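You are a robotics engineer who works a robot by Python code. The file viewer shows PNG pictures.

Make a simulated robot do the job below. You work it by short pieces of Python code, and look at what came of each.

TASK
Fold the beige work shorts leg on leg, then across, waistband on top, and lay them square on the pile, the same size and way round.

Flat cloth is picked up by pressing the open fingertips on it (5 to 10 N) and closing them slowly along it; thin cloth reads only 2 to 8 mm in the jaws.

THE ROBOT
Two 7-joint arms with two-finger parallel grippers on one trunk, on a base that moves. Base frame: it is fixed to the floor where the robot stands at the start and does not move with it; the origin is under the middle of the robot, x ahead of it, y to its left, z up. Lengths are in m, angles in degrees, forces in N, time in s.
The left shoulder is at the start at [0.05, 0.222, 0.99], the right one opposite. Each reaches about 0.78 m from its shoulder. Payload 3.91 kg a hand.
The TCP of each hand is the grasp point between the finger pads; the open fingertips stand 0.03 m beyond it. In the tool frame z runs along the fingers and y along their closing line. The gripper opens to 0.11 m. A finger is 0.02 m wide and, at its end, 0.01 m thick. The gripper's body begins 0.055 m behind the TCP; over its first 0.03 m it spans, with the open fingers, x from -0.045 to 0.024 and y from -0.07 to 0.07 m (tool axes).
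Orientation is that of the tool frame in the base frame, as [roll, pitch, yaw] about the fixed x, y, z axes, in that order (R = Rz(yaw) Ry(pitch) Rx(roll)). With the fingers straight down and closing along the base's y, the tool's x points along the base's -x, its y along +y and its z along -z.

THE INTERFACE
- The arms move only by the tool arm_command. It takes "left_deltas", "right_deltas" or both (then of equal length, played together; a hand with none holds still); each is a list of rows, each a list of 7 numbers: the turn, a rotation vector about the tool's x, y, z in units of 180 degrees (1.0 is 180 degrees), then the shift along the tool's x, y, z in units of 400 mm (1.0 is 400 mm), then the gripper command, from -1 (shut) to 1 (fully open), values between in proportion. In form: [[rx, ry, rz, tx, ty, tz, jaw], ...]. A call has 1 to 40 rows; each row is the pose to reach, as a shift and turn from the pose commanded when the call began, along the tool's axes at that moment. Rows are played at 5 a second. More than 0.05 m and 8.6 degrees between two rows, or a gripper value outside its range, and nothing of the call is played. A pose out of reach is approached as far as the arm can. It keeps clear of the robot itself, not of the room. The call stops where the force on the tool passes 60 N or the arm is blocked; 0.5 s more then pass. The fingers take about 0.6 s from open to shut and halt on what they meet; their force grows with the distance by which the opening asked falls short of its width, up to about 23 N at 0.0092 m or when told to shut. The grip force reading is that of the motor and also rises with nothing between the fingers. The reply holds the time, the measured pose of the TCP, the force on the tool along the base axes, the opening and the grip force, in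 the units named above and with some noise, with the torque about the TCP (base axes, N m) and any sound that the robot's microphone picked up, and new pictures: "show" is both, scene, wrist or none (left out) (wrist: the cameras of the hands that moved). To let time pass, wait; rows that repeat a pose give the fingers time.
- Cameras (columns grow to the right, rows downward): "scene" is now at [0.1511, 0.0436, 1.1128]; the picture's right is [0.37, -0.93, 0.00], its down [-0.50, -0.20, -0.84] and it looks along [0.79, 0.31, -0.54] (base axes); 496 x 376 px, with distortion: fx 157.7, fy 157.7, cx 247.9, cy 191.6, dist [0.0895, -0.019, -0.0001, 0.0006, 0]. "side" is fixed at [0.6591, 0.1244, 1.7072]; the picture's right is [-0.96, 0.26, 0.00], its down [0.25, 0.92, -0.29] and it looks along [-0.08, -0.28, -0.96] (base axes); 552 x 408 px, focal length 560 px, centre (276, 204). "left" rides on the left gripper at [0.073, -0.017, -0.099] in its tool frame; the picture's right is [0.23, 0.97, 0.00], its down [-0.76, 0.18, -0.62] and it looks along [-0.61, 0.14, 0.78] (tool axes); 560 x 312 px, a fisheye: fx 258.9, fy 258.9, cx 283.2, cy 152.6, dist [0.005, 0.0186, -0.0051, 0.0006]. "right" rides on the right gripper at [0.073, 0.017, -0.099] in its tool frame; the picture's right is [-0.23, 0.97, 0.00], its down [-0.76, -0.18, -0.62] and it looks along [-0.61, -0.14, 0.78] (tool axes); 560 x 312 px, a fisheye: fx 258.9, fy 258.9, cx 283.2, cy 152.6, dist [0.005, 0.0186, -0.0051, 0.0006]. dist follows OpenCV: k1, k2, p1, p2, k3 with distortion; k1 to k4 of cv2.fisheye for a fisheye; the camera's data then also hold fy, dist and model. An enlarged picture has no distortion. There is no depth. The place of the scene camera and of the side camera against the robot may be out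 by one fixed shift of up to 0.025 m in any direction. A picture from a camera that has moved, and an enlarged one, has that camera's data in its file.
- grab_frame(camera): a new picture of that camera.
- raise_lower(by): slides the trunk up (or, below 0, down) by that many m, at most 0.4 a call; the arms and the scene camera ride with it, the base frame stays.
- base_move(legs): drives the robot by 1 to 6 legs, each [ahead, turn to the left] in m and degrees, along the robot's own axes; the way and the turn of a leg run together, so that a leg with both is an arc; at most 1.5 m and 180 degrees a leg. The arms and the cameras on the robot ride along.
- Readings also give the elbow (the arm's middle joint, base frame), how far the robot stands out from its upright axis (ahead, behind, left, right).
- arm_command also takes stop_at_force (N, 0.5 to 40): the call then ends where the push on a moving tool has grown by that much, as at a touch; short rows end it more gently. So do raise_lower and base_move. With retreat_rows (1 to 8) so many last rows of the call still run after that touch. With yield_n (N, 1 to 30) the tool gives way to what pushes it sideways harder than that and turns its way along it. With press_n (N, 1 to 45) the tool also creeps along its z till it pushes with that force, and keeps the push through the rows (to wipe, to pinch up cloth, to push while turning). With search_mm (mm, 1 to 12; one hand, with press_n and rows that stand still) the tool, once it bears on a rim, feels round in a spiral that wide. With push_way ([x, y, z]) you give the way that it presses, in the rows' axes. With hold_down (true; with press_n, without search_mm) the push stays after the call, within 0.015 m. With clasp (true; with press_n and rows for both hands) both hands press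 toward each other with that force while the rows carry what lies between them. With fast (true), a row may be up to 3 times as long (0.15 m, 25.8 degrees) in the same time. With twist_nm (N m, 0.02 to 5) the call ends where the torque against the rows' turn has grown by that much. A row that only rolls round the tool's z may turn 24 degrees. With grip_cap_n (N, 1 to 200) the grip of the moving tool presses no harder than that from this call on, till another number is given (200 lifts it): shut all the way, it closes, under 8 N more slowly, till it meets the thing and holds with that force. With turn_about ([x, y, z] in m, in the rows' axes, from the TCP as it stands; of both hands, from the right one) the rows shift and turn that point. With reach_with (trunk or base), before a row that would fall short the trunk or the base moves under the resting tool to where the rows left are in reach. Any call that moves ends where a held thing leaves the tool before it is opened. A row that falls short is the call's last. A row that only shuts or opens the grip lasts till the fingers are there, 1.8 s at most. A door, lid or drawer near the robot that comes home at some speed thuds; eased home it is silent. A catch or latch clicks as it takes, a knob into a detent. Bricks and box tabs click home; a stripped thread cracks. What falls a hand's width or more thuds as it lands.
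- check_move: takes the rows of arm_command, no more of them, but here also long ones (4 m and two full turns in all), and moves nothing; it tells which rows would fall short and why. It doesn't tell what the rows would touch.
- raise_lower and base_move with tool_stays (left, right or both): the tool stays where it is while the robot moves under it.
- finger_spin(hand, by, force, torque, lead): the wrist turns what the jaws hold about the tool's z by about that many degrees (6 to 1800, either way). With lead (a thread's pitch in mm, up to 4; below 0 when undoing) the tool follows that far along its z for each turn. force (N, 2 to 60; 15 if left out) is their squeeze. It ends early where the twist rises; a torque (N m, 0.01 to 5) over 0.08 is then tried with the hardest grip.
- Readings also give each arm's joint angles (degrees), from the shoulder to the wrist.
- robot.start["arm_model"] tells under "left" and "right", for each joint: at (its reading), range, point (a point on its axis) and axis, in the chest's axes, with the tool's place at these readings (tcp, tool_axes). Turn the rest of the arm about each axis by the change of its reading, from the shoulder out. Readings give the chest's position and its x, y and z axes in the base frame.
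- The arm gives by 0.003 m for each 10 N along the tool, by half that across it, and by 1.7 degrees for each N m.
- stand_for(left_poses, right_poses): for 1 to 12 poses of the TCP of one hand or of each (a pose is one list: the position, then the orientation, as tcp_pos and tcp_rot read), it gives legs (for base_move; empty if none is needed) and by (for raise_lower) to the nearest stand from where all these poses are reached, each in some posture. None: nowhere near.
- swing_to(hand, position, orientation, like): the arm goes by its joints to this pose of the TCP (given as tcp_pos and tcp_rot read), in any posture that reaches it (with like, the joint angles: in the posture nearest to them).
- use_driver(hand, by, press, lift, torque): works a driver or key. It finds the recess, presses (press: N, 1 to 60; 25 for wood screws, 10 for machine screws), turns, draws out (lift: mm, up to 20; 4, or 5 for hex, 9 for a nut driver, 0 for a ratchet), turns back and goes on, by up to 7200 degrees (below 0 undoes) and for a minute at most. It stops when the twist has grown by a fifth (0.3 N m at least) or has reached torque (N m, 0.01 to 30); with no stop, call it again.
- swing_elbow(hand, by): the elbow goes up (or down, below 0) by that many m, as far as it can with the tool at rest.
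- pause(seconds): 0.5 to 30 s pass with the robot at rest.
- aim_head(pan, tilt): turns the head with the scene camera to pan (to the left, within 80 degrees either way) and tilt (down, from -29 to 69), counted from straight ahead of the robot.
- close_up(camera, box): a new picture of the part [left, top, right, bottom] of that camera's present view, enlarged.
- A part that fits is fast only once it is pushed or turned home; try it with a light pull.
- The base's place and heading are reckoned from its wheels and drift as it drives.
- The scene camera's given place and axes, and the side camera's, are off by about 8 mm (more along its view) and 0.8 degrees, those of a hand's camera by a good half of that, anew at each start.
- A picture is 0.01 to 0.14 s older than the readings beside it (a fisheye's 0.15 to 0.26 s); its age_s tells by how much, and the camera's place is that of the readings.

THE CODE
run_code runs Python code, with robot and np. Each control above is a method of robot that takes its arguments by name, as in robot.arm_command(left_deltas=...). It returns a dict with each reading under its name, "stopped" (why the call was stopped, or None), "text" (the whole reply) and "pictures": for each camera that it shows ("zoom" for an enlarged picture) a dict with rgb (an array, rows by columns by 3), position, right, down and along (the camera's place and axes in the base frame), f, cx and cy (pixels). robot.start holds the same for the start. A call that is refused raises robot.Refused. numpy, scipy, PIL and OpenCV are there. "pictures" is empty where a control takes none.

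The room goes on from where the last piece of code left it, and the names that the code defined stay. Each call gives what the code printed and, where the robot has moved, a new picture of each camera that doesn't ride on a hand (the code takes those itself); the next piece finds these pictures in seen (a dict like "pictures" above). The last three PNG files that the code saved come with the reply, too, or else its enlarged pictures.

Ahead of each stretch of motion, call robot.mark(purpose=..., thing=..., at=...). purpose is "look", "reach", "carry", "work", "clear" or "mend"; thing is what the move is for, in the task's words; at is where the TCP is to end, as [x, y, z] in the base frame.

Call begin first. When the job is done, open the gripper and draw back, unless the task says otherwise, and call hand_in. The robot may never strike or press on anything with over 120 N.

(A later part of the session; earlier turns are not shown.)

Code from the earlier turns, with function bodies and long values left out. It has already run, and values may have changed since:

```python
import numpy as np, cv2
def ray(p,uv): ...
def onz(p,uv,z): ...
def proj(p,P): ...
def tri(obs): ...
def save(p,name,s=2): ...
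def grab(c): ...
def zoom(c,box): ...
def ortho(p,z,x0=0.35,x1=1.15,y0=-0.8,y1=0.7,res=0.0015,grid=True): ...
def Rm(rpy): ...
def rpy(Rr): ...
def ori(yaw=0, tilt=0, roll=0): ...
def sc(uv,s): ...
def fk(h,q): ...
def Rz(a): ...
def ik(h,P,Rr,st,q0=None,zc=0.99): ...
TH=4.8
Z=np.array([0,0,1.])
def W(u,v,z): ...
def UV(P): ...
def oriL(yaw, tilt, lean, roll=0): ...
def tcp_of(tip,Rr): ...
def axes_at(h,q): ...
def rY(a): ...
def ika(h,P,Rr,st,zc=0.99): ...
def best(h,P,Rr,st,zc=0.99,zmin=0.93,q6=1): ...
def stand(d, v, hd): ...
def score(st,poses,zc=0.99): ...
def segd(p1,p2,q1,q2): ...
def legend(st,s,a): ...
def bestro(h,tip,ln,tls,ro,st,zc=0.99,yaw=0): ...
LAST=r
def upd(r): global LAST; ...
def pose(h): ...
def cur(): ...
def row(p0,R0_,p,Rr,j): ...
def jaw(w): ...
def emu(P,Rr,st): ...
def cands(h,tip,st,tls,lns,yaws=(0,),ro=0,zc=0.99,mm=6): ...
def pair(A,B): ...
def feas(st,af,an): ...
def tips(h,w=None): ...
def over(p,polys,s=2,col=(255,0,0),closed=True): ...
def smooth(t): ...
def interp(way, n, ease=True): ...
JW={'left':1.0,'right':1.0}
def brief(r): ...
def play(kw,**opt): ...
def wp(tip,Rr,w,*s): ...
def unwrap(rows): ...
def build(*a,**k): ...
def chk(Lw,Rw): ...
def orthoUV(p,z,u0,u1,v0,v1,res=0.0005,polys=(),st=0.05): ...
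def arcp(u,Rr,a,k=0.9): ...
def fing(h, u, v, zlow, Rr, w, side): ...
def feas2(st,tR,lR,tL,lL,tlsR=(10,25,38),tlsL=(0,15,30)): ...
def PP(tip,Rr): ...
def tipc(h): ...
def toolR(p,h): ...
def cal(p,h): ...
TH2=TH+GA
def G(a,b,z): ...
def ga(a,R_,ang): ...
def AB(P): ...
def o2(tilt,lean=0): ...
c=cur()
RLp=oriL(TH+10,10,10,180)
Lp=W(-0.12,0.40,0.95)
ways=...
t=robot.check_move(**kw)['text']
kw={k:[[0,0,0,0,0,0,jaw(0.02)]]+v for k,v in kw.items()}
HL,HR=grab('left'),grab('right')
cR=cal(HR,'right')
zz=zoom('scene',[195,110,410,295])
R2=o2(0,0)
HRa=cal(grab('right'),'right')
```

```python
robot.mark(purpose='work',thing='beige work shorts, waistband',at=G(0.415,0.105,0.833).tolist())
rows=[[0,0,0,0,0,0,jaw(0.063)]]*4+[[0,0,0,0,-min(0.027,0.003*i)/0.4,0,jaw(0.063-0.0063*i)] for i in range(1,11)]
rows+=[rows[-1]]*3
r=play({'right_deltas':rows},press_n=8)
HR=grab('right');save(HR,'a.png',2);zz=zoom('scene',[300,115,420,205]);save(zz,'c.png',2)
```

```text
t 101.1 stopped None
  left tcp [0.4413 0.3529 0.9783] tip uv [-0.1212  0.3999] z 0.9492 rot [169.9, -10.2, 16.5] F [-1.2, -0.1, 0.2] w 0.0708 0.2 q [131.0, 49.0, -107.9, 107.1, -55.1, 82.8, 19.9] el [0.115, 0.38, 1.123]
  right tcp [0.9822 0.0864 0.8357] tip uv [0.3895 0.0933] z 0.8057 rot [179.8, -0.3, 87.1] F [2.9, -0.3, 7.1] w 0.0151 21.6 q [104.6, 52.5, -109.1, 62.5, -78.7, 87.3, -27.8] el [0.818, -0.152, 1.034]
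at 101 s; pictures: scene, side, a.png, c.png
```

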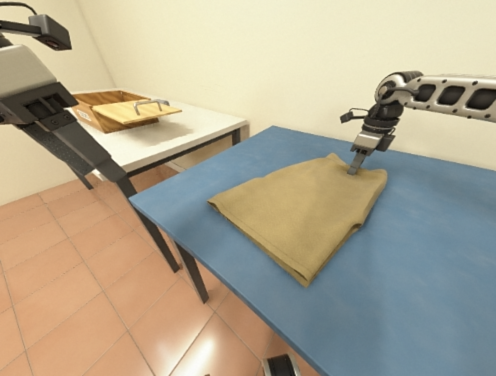

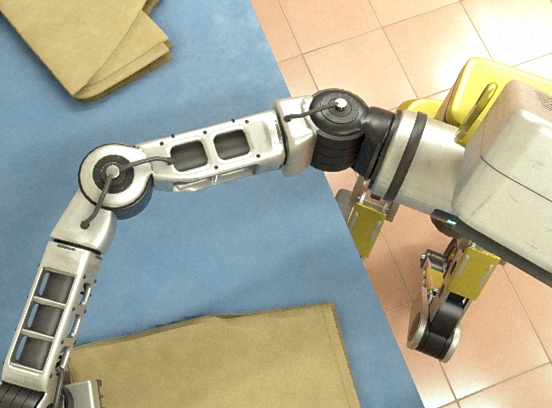

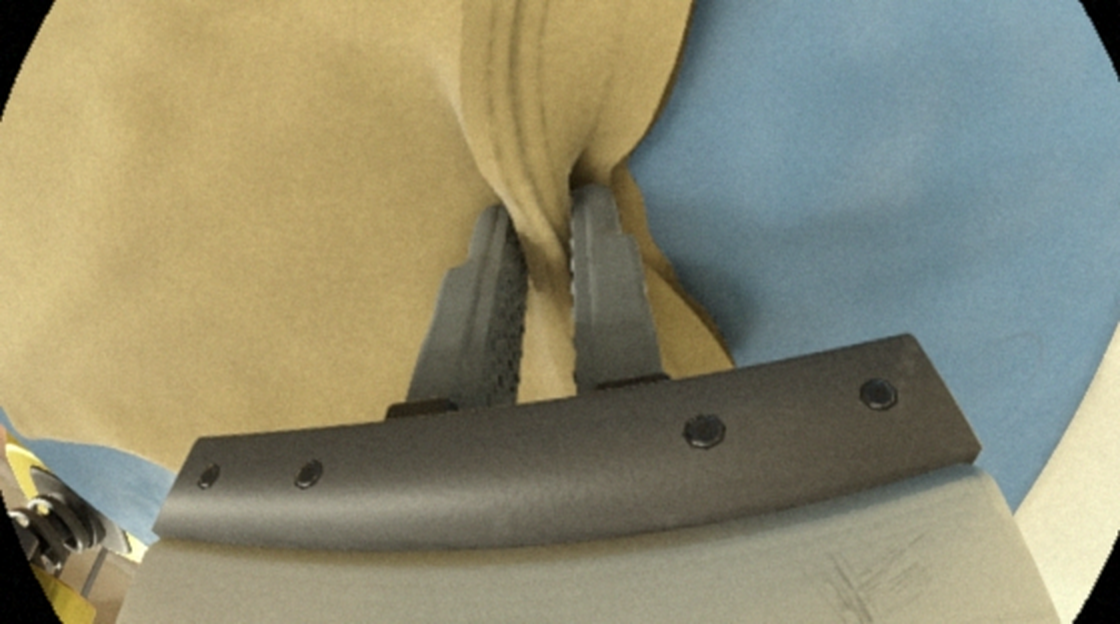

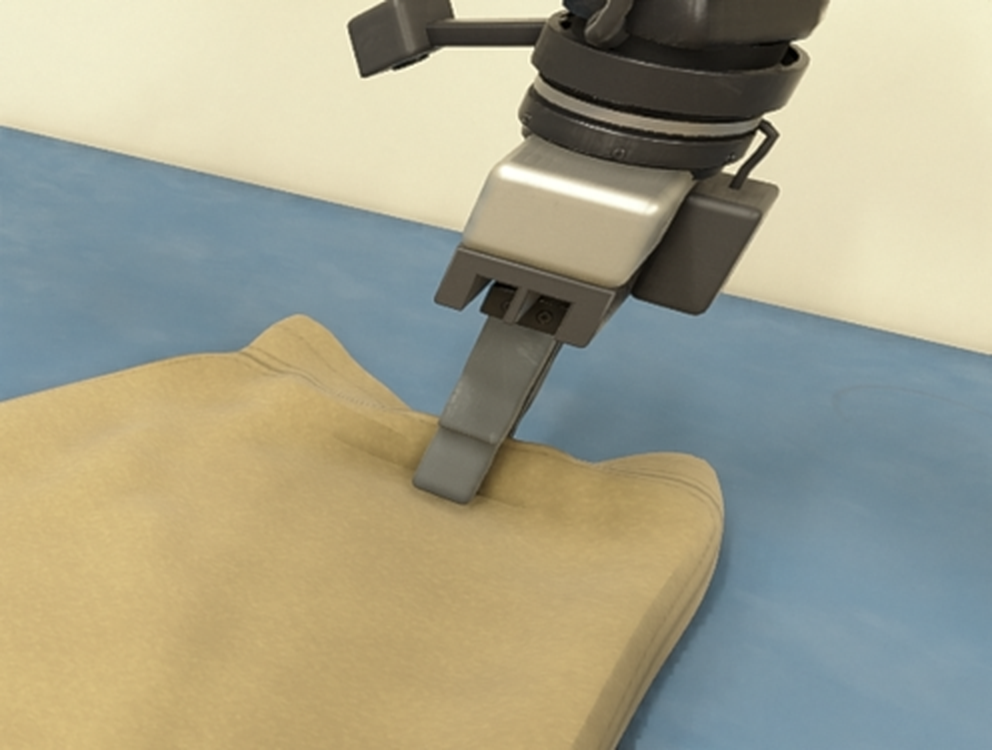

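```python
def a2(ang,R_=0.212,k=0.92,b=0.105): return G(0.2+R_*np.cos(np.radians(ang)),b,0.808+k*R_*np.sin(np.radians(ang)))
ways={'right':[wp(a2(20),o2(0),0,0.27),wp(a2(45),o2(4),0,0.6),wp(a2(75),o2(10),0,1)]}
kw=build(ways,n=14);t=robot.check_move(**kw)['text'];print(t)
if 'every row' in t:
    robot.mark(purpose='work',thing='beige work shorts, fold across',at=ways['right'][-1][0].tolist())
    r=play(kw)
    HR=grab('right');save(HR,'a.png',2);zz=zoom('scene',[195,60,450,295]);save(zz,'c.png',2);save(zoom('side',[60,240,380,408]),'b.png',2)
```

```text
every row is in reach
t 104.4 stopped None
  left tcp [0.442  0.3531 0.9782] tip uv [-0.1205  0.4   ] z 0.9491 rot [169.9, -10.1, 16.5] F [-0.6, 0.1, 0.5] w 0.0708 0.1 q [131.0, 49.0, -107.9, 107.0, -55.1, 82.9, 19.9] el [0.115, 0.38, 1.123]
  right tcp [0.816  0.0944 1.0217] tip uv [0.2293 0.1141] z 0.9921 rot [170.4, 0.6, 87.3] F [1.1, 0.7, -1.8] w 0.015 20.7 q [133.1, 50.8, -106.8, 94.5, -71.8, 106.7, 4.5] el [0.789, -0.178, 1.125]
at 105 s; pictures: scene, side, a.png, c.png, b.png
```

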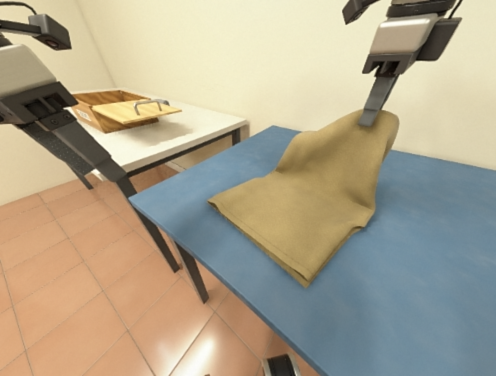

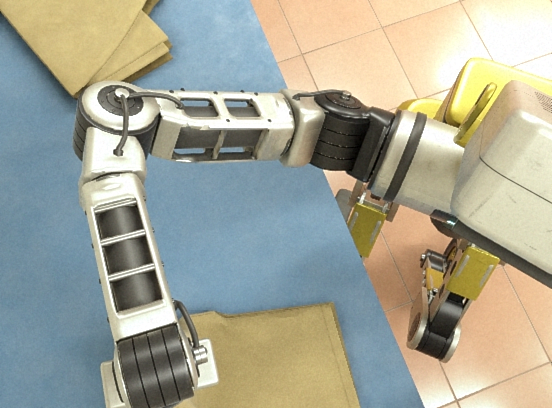

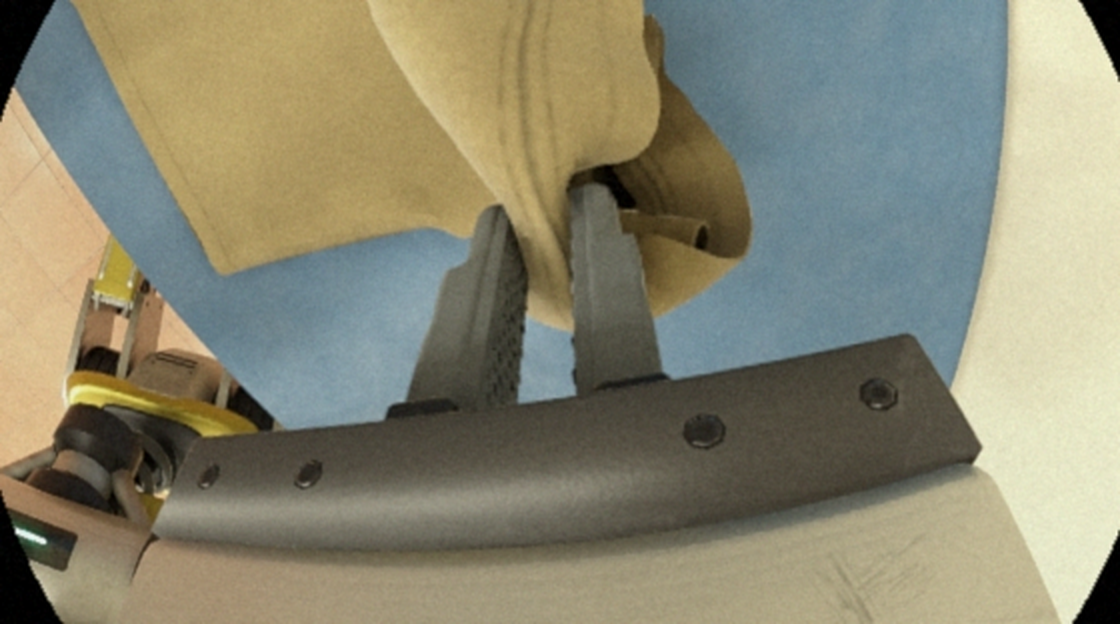

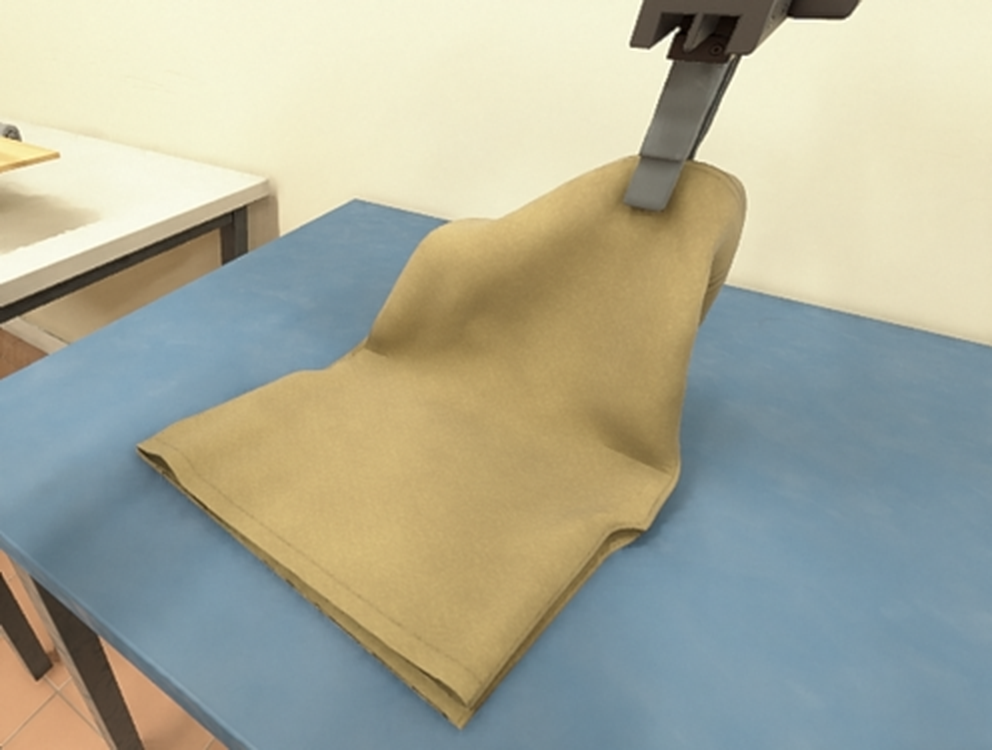

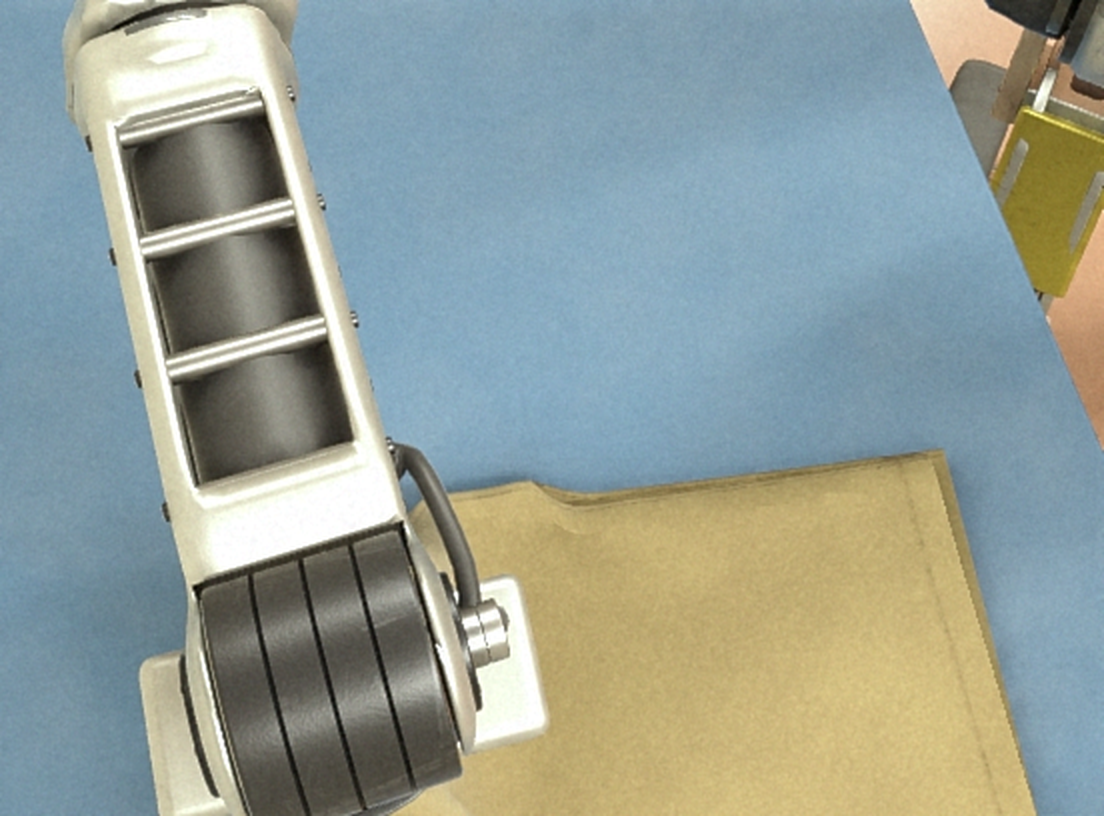

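```python
save(zoom('right',[200,0,420,200]),'a.png',1.7)
save(zoom('right',[100,0,460,312]),'b.png',1.7)
save(zoom('left',[300,0,560,312]),'c.png',1.7)
```

```text
at 105 s; pictures: a.png, b.png, c.png
```

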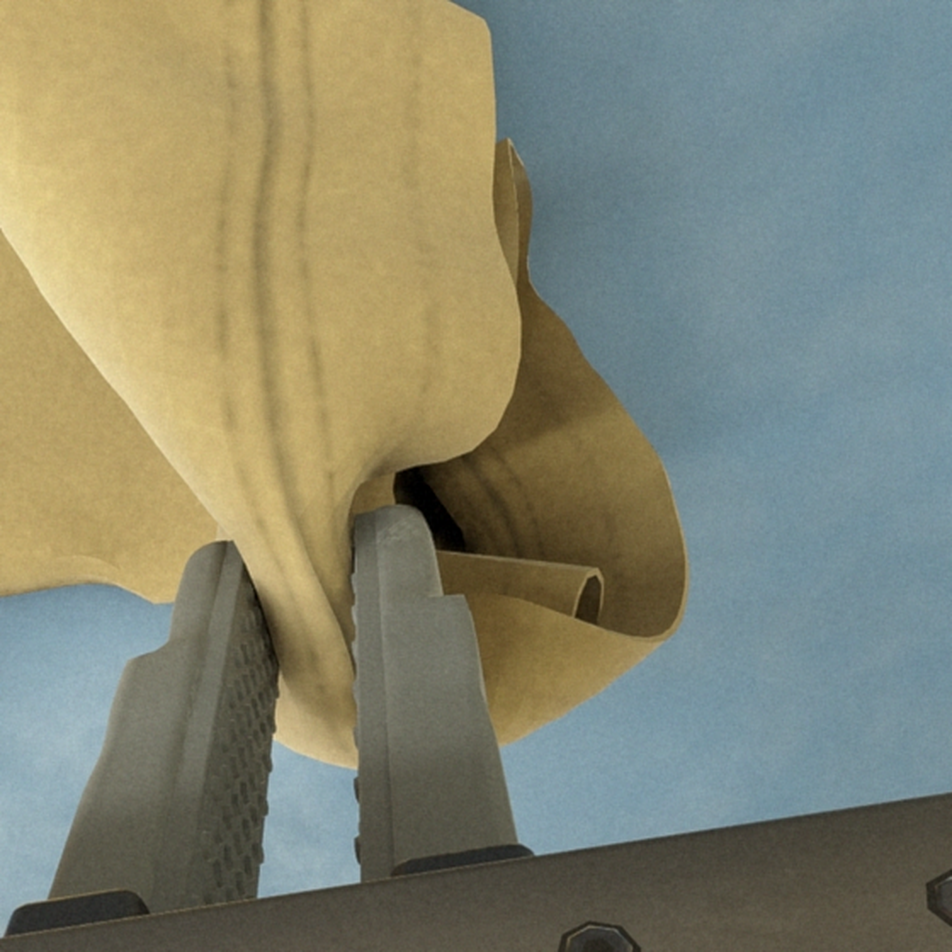

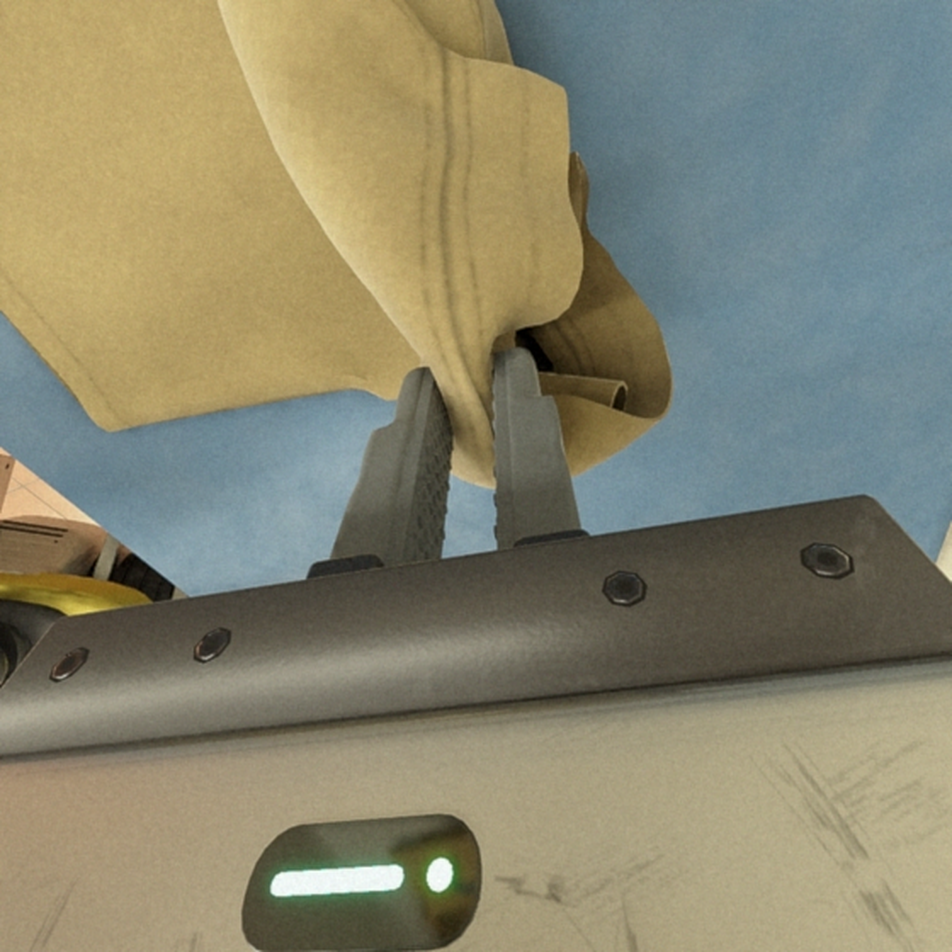

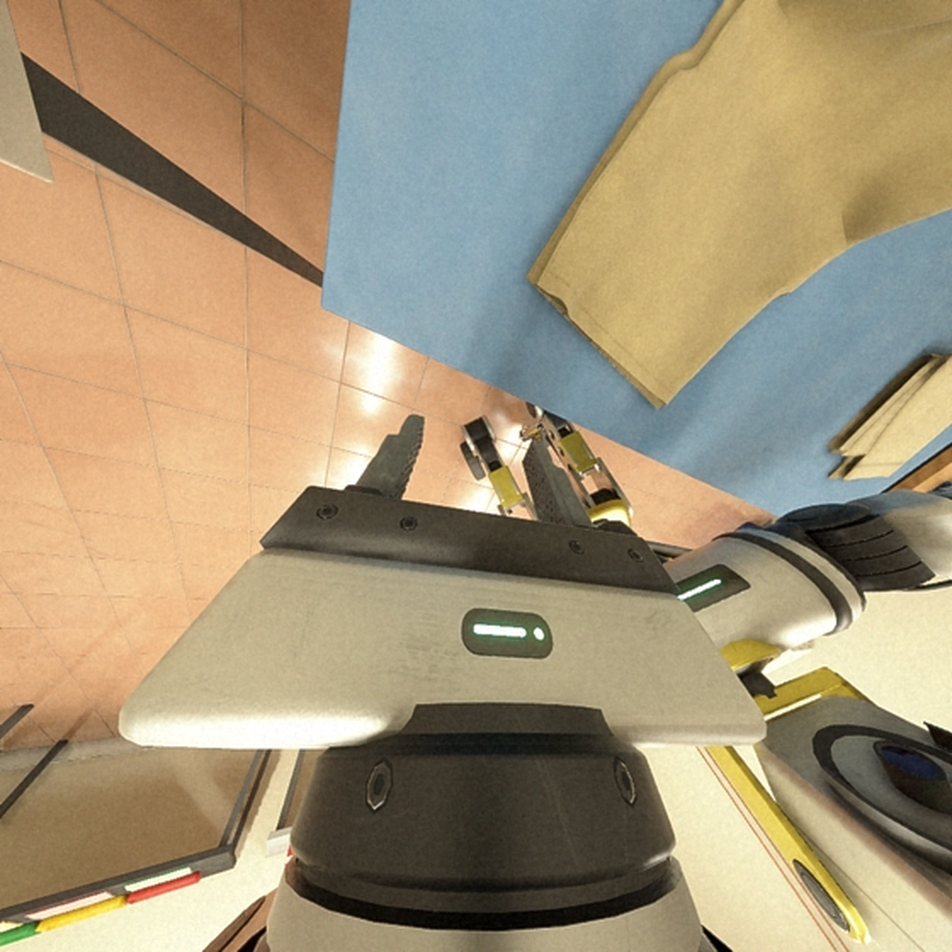

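```python
HRp=cal(HR,'right');zRp=zoom('right',[100,0,460,312])
ways={'right':[wp(a2(100,k=0.96),o2(20),0,0.5),wp(a2(128,R_=0.215,k=0.96),o2(32),0,1)]}
kw=build(ways,n=10);t=robot.check_move(**kw)['text'];print(t)
if 'every row' in t:
    robot.mark(purpose='work',thing='beige work shorts, fold across',at=ways['right'][-1][0].tolist())
    r=play(kw)
    HR=grab('right');zR=zoom('right',[100,0,460,312]);save(zR,'a.png',1.7);zz=zoom('scene',[170,40,450,295]);save(zz,'c.png',2);save(zoom('side',[100,260,380,408]),'b.png',2)
```

```text
every row is in reach
t 107.7 stopped None
  left tcp [0.4421 0.3529 0.9782] tip uv [-0.1204  0.3998] z 0.9491 rot [169.9, -10.1, 16.5] F [-0.2, 0.8, 0.0] w 0.0708 0.0 q [131.0, 49.0, -107.9, 107.0, -55.1, 82.9, 19.9] el [0.115, 0.38, 1.123]
  right tcp [0.6183 0.1027 0.9958] tip uv [0.0438 0.1379] z 0.9703 rot [148.1, -0.3, 87.4] F [1.9, 0.0, -0.9] w 0.0092 23.2 q [144.7, 25.1, -104.8, 123.2, -63.0, 99.8, 49.4] el [0.711, -0.1, 1.214]
at 109 s; pictures: scene, side, a.png, c.png, b.png
```

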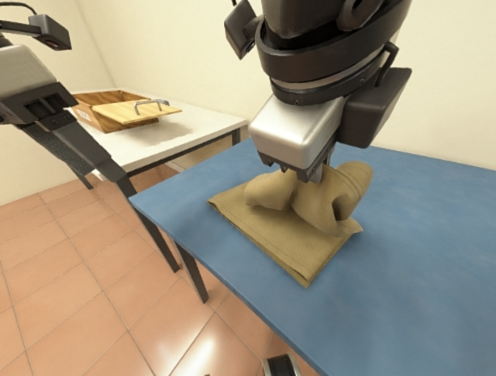

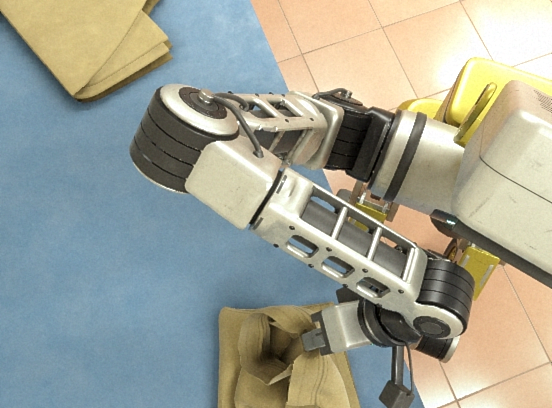

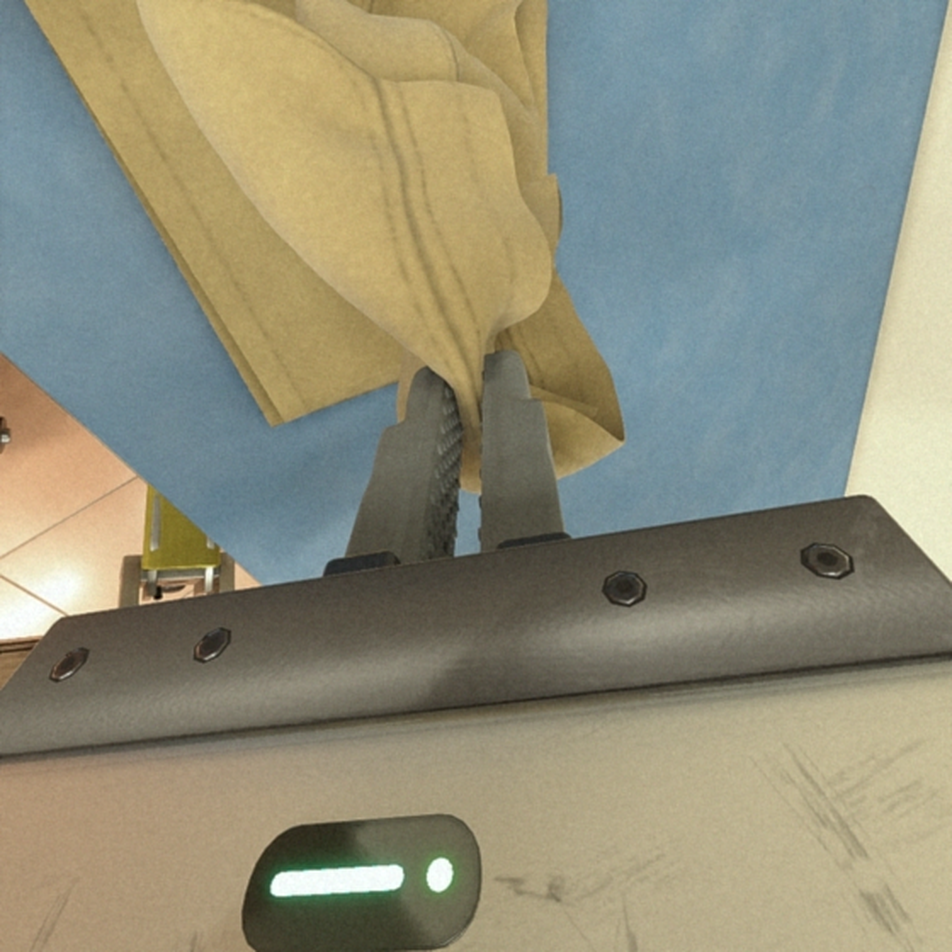

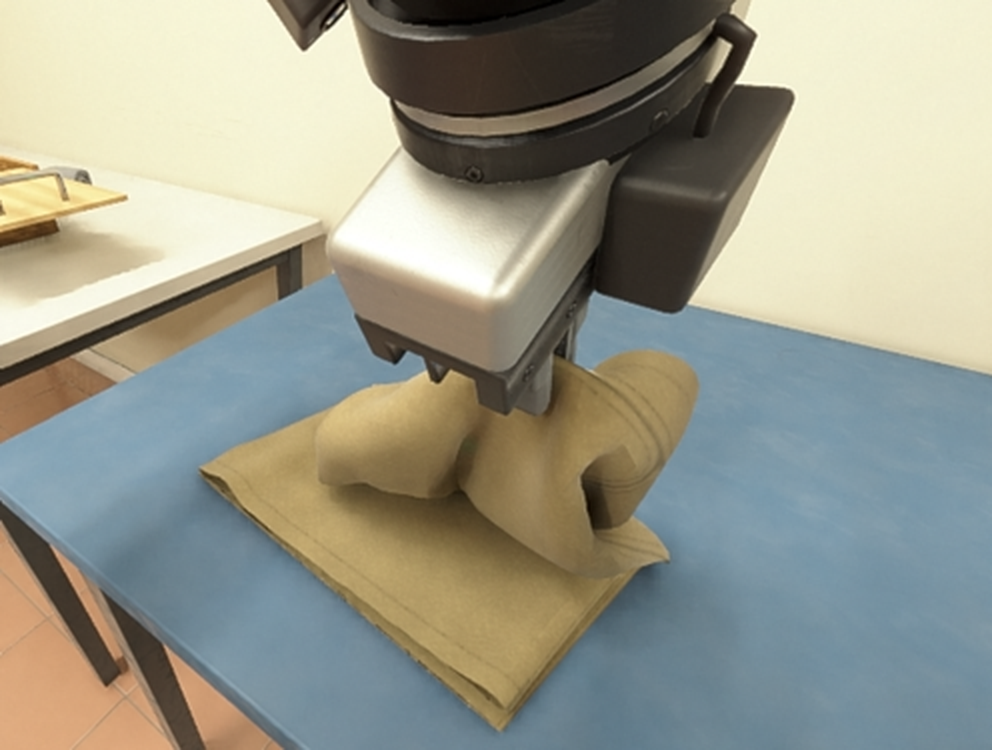

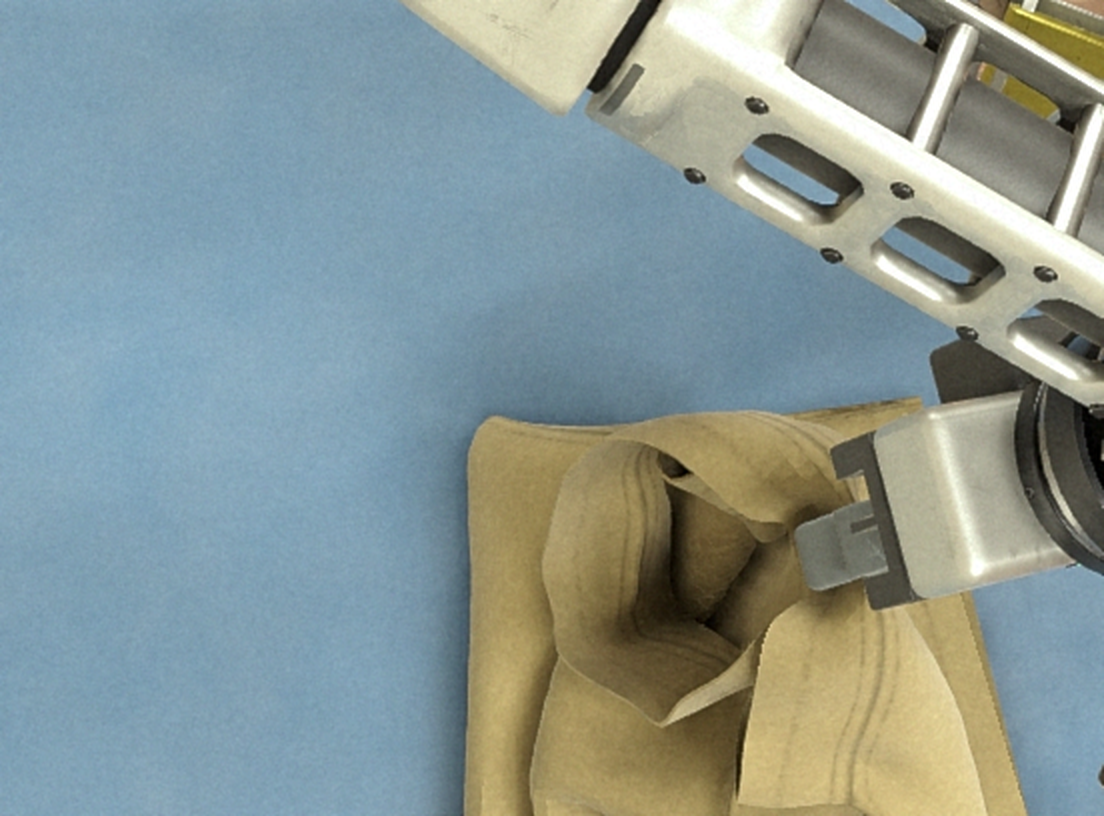

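```python
zS=zoom('side',[190,280,380,408]);save(zS,'a.png',2)
zR2=zoom('right',[200,0,400,190]);save(zR2,'b.png',1.7)
zR3=zoom('right',[0,0,560,312]);save(zR3,'c.png',1.7)
def sidecal(p):
    q=dict(p);q['position']=p['position']+SOFF;return q
SOFF=np.array([0.02,0.005,0])
print(AB(onz(sidecal(zS),[sc((827,163),2)],0.80)))
Db=sidecal(zoom('side',[100,260,380,408]));cz=cal(zR,'right')
for n,o in [('hem inner',[(Db,sc((921,398),2)),(cz,sc((271,426),1.7))]),('lower seam corner',[(Db,sc((665,725),2)),(cz,sc((555,175),1.7))]),('upper seam corner',[(Db,sc((738,800),2)),(cz,sc((497,88),1.7))]),('crease',[(Db,sc((615,435),2)),(cz,sc((625,440),1.7))])]:
    X,e=tri(o);print(n,AB(X).round(3),X[2].round(3),e)
```

```text
[[-0.0032757   0.03755656]]
hem inner [0.005 0.051] 0.82 [0.0052, 0.0052]
lower seam corner [0.123 0.145] 0.948 [0.0013, 0.0013]
upper seam corner [0.105 0.172] 0.952 [0.0025, 0.0025]
crease [0.12  0.055] 0.973 [0.0006, 0.0006]
at 109 s; pictures: a.png, b.png, c.png
```

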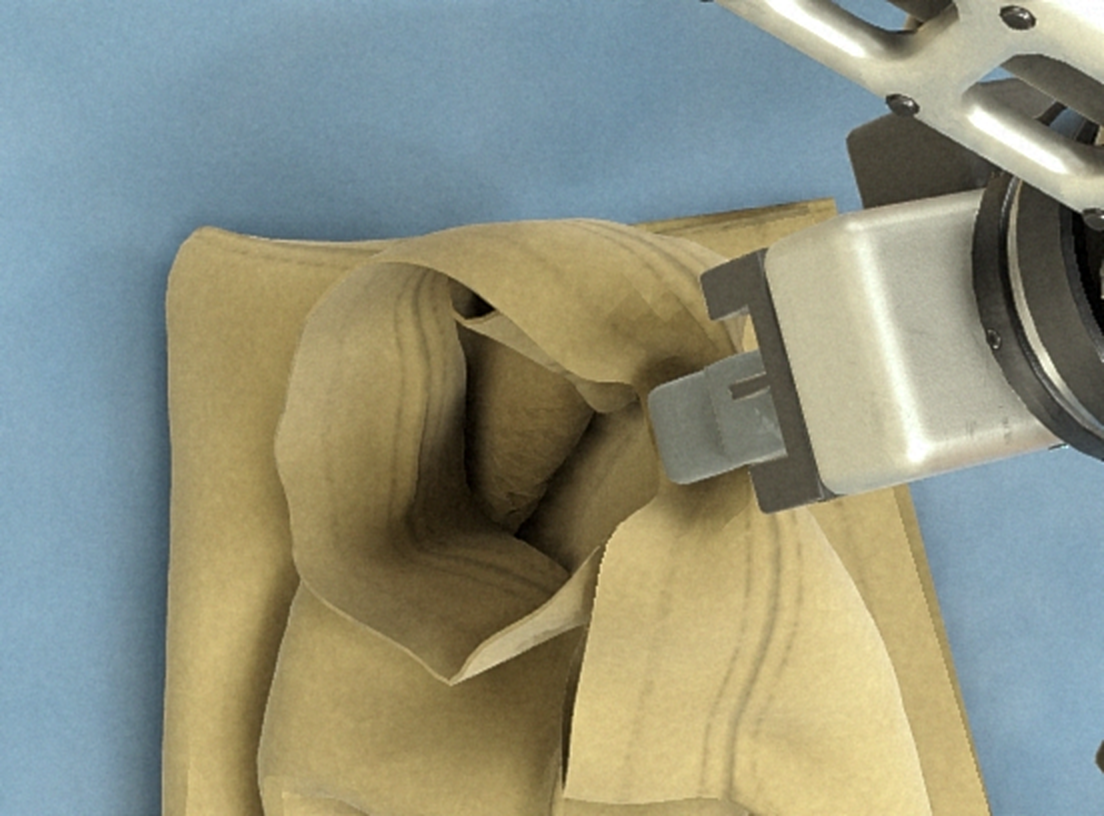

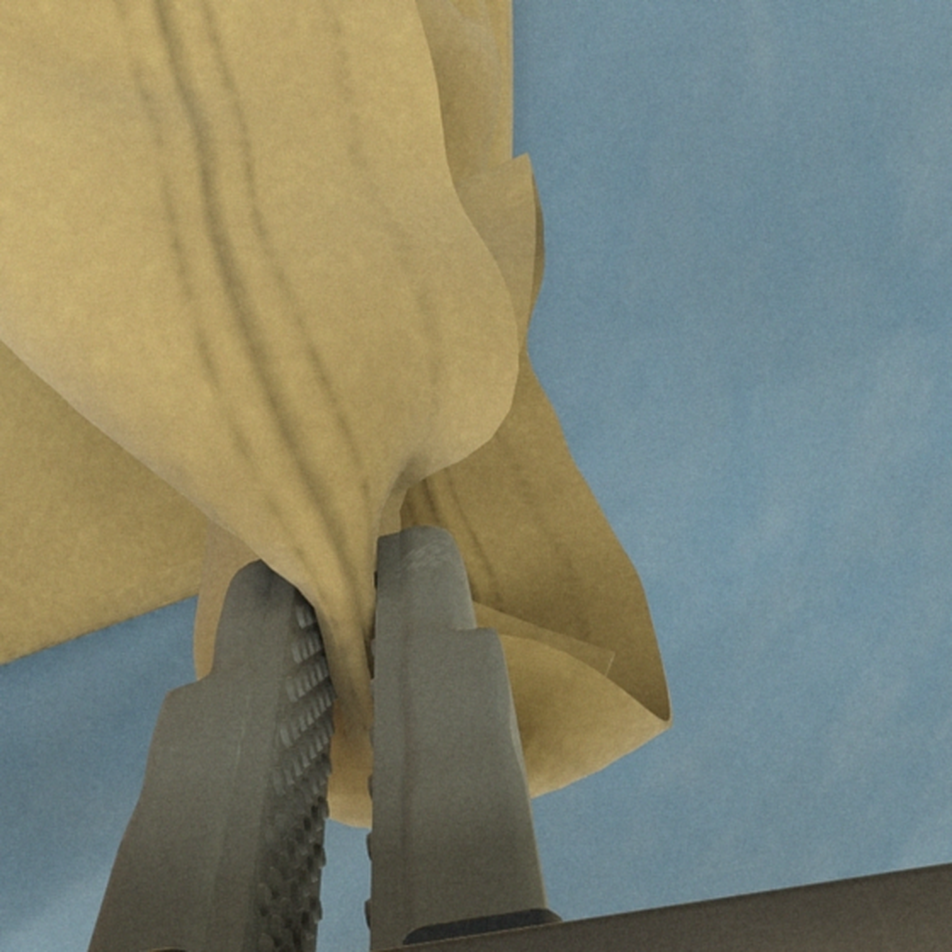

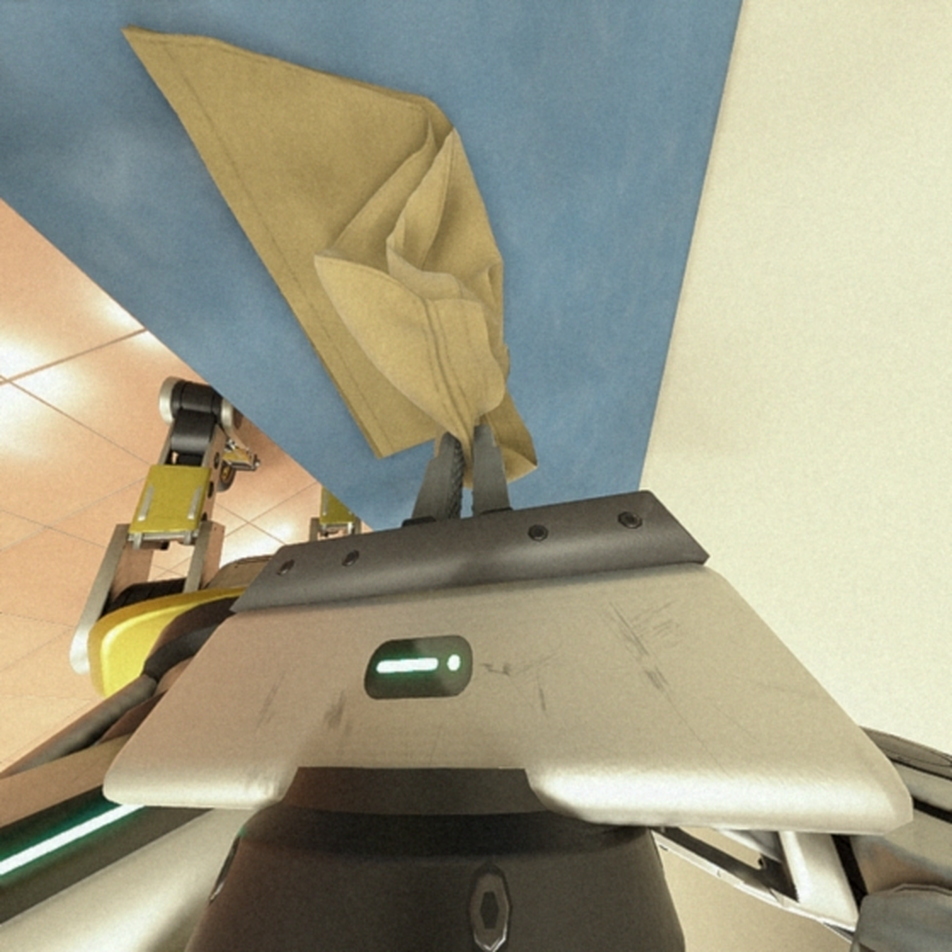

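```python
A_=Rz(TH2)[:,0];B_=Rz(TH2)[:,1]
def side_ori(sgn,yaw,pitch,roll):
    # fingers point along sgn*b, turned toward +a by yaw, pitched down; roll 0: tool x toward +a; roll 90: tool x up; roll 180: tool x toward -a
    y,p,r_=np.radians([yaw,pitch,roll])
    h=sgn*B_*np.cos(y)+A_*np.sin(y);z=h*np.cos(p)-Z*np.sin(p)
    e1=A_*np.cos(y)-sgn*B_*np.sin(y);e2=h*np.sin(p)+Z*np.cos(p)
    x=e1*np.cos(r_)+e2*np.sin(r_);return np.stack([x,np.cross(z,x),z],1)
c=cur()
for r0 in (0,180):
    print('r0',r0)
    for tip,yw,pt,ro in [(G(0.09,0.22,0.97),10,20,0),(G(0.09,0.125,0.94),10,20,0),(G(0.09,0.17,1.03),0,20,90),(G(0.0,0.18,0.95),-10,30,140),(G(-0.045,0.17,0.83),-10,40,180)]:
        Rr=side_ori(-1,yw,pt,ro+r0);print('  ',best('left',tcp_of(tip,Rr),Rr,c,zmin=0.86))
print(LAST['left_joint angles'],pose('left')[1].round(2))
```

```text
r0 0
   (np.float64(23.03748825453812), array([ 103.,    6., -105.,   49.,   -1.,   92.,   -3.]), array([0.36, 0.35, 1.05]))
   (np.float64(31.952842719147554), array([ 92.,   9., -89.,  72., -20.,  73.,   9.]), array([0.35, 0.37, 1.  ]))
   (np.float64(13.312042659064218), array([ 107.,   -4., -102.,   40.,    1.,  102.,  -89.]), array([0.39, 0.32, 1.07]))
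   (np.float64(19.67722223150048), array([ 110.,   11., -110.,   70.,   -7.,   95., -151.]), array([0.33, 0.36, 1.09]))
   (np.float64(16.43701743081465), array([ 117.,   13., -131.,   91.,   -7.,   74.,  153.]), array([0.31, 0.36, 1.11]))
r0 180
   (np.float64(10.583600170819807), array([  80.,    0.,  -49.,   49.,  -54.,  103., -161.]), array([0.38, 0.34, 0.95]))
   (np.float64(21.54518230386259), array([  67.,   -1.,  -47.,   72.,  -62.,   92., -150.]), array([0.37, 0.32, 0.89]))
   (np.float64(13.312042659064218), array([ 107.,   -4., -102.,   40.,    1.,  102.,   91.]), array([0.39, 0.32, 1.07]))
   (np.float64(19.95439320715286), array([ 114.,   10., -115.,   70.,   -2.,   95.,   25.]), array([0.33, 0.35, 1.1 ]))
   (np.float64(36.280255631720024), array([ 101.,   21., -109.,   91.,  -28.,   79.,  -10.]), array([0.29, 0.39, 1.04]))
[131.0, 49.0, -107.9, 107.0, -55.1, 82.9, 19.9] [[ 0.94  0.25  0.22]
 [ 0.28 -0.95 -0.12]
 [ 0.18  0.17 -0.97]]
at 109 s; pictures: none, as the robot has not moved
```

```python
RLs=side_ori(-1,15,22,0)
ways={'left':[wp(G(0.0,0.33,0.975),side_ori(-1,15,45,0),0.075,0.55),wp(G(0.075,0.25,0.98),RLs,0.08,1)]}
kw=build(ways);t=robot.check_move(**kw)['text'];print(t)
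if 'every row' in t:
    robot.mark(purpose='mend',thing='beige work shorts, waistband corners',at=ways['left'][-1][0].tolist())
    r=play(kw)
    HL=grab('left');zL=zoom('left',[150,0,420,250]);save(zL,'a.png',1.7);zL2=zoom('left',[0,0,560,312]);save(zL2,'b.png',1.7);zR4=zoom('right',[130,0,430,312]);save(zR4,'c.png',1.7)
```

```text
every row is in reach
t 111.1 stopped None
  left tcp [0.6425 0.2751 0.9917] tip uv [0.0702 0.282 ] z 0.9805 rot [111.9, 0.2, 12.3] F [-1.9, 1.0, -0.8] w 0.0799 0.2 q [99.4, 12.2, -93.4, 52.4, -13.8, 90.4, 4.8] el [0.327, 0.374, 1.038]
  right tcp [0.6186 0.1033 0.9956] tip uv [0.0442 0.1385] z 0.9702 rot [148.0, -0.2, 87.4] F [2.5, -0.4, -1.5] w 0.0092 22.6 q [144.6, 25.1, -105.0, 123.2, -63.1, 99.8, 49.4] el [0.711, -0.1, 1.214]
at 111 s; pictures: scene, side, a.png, b.png, c.png
```

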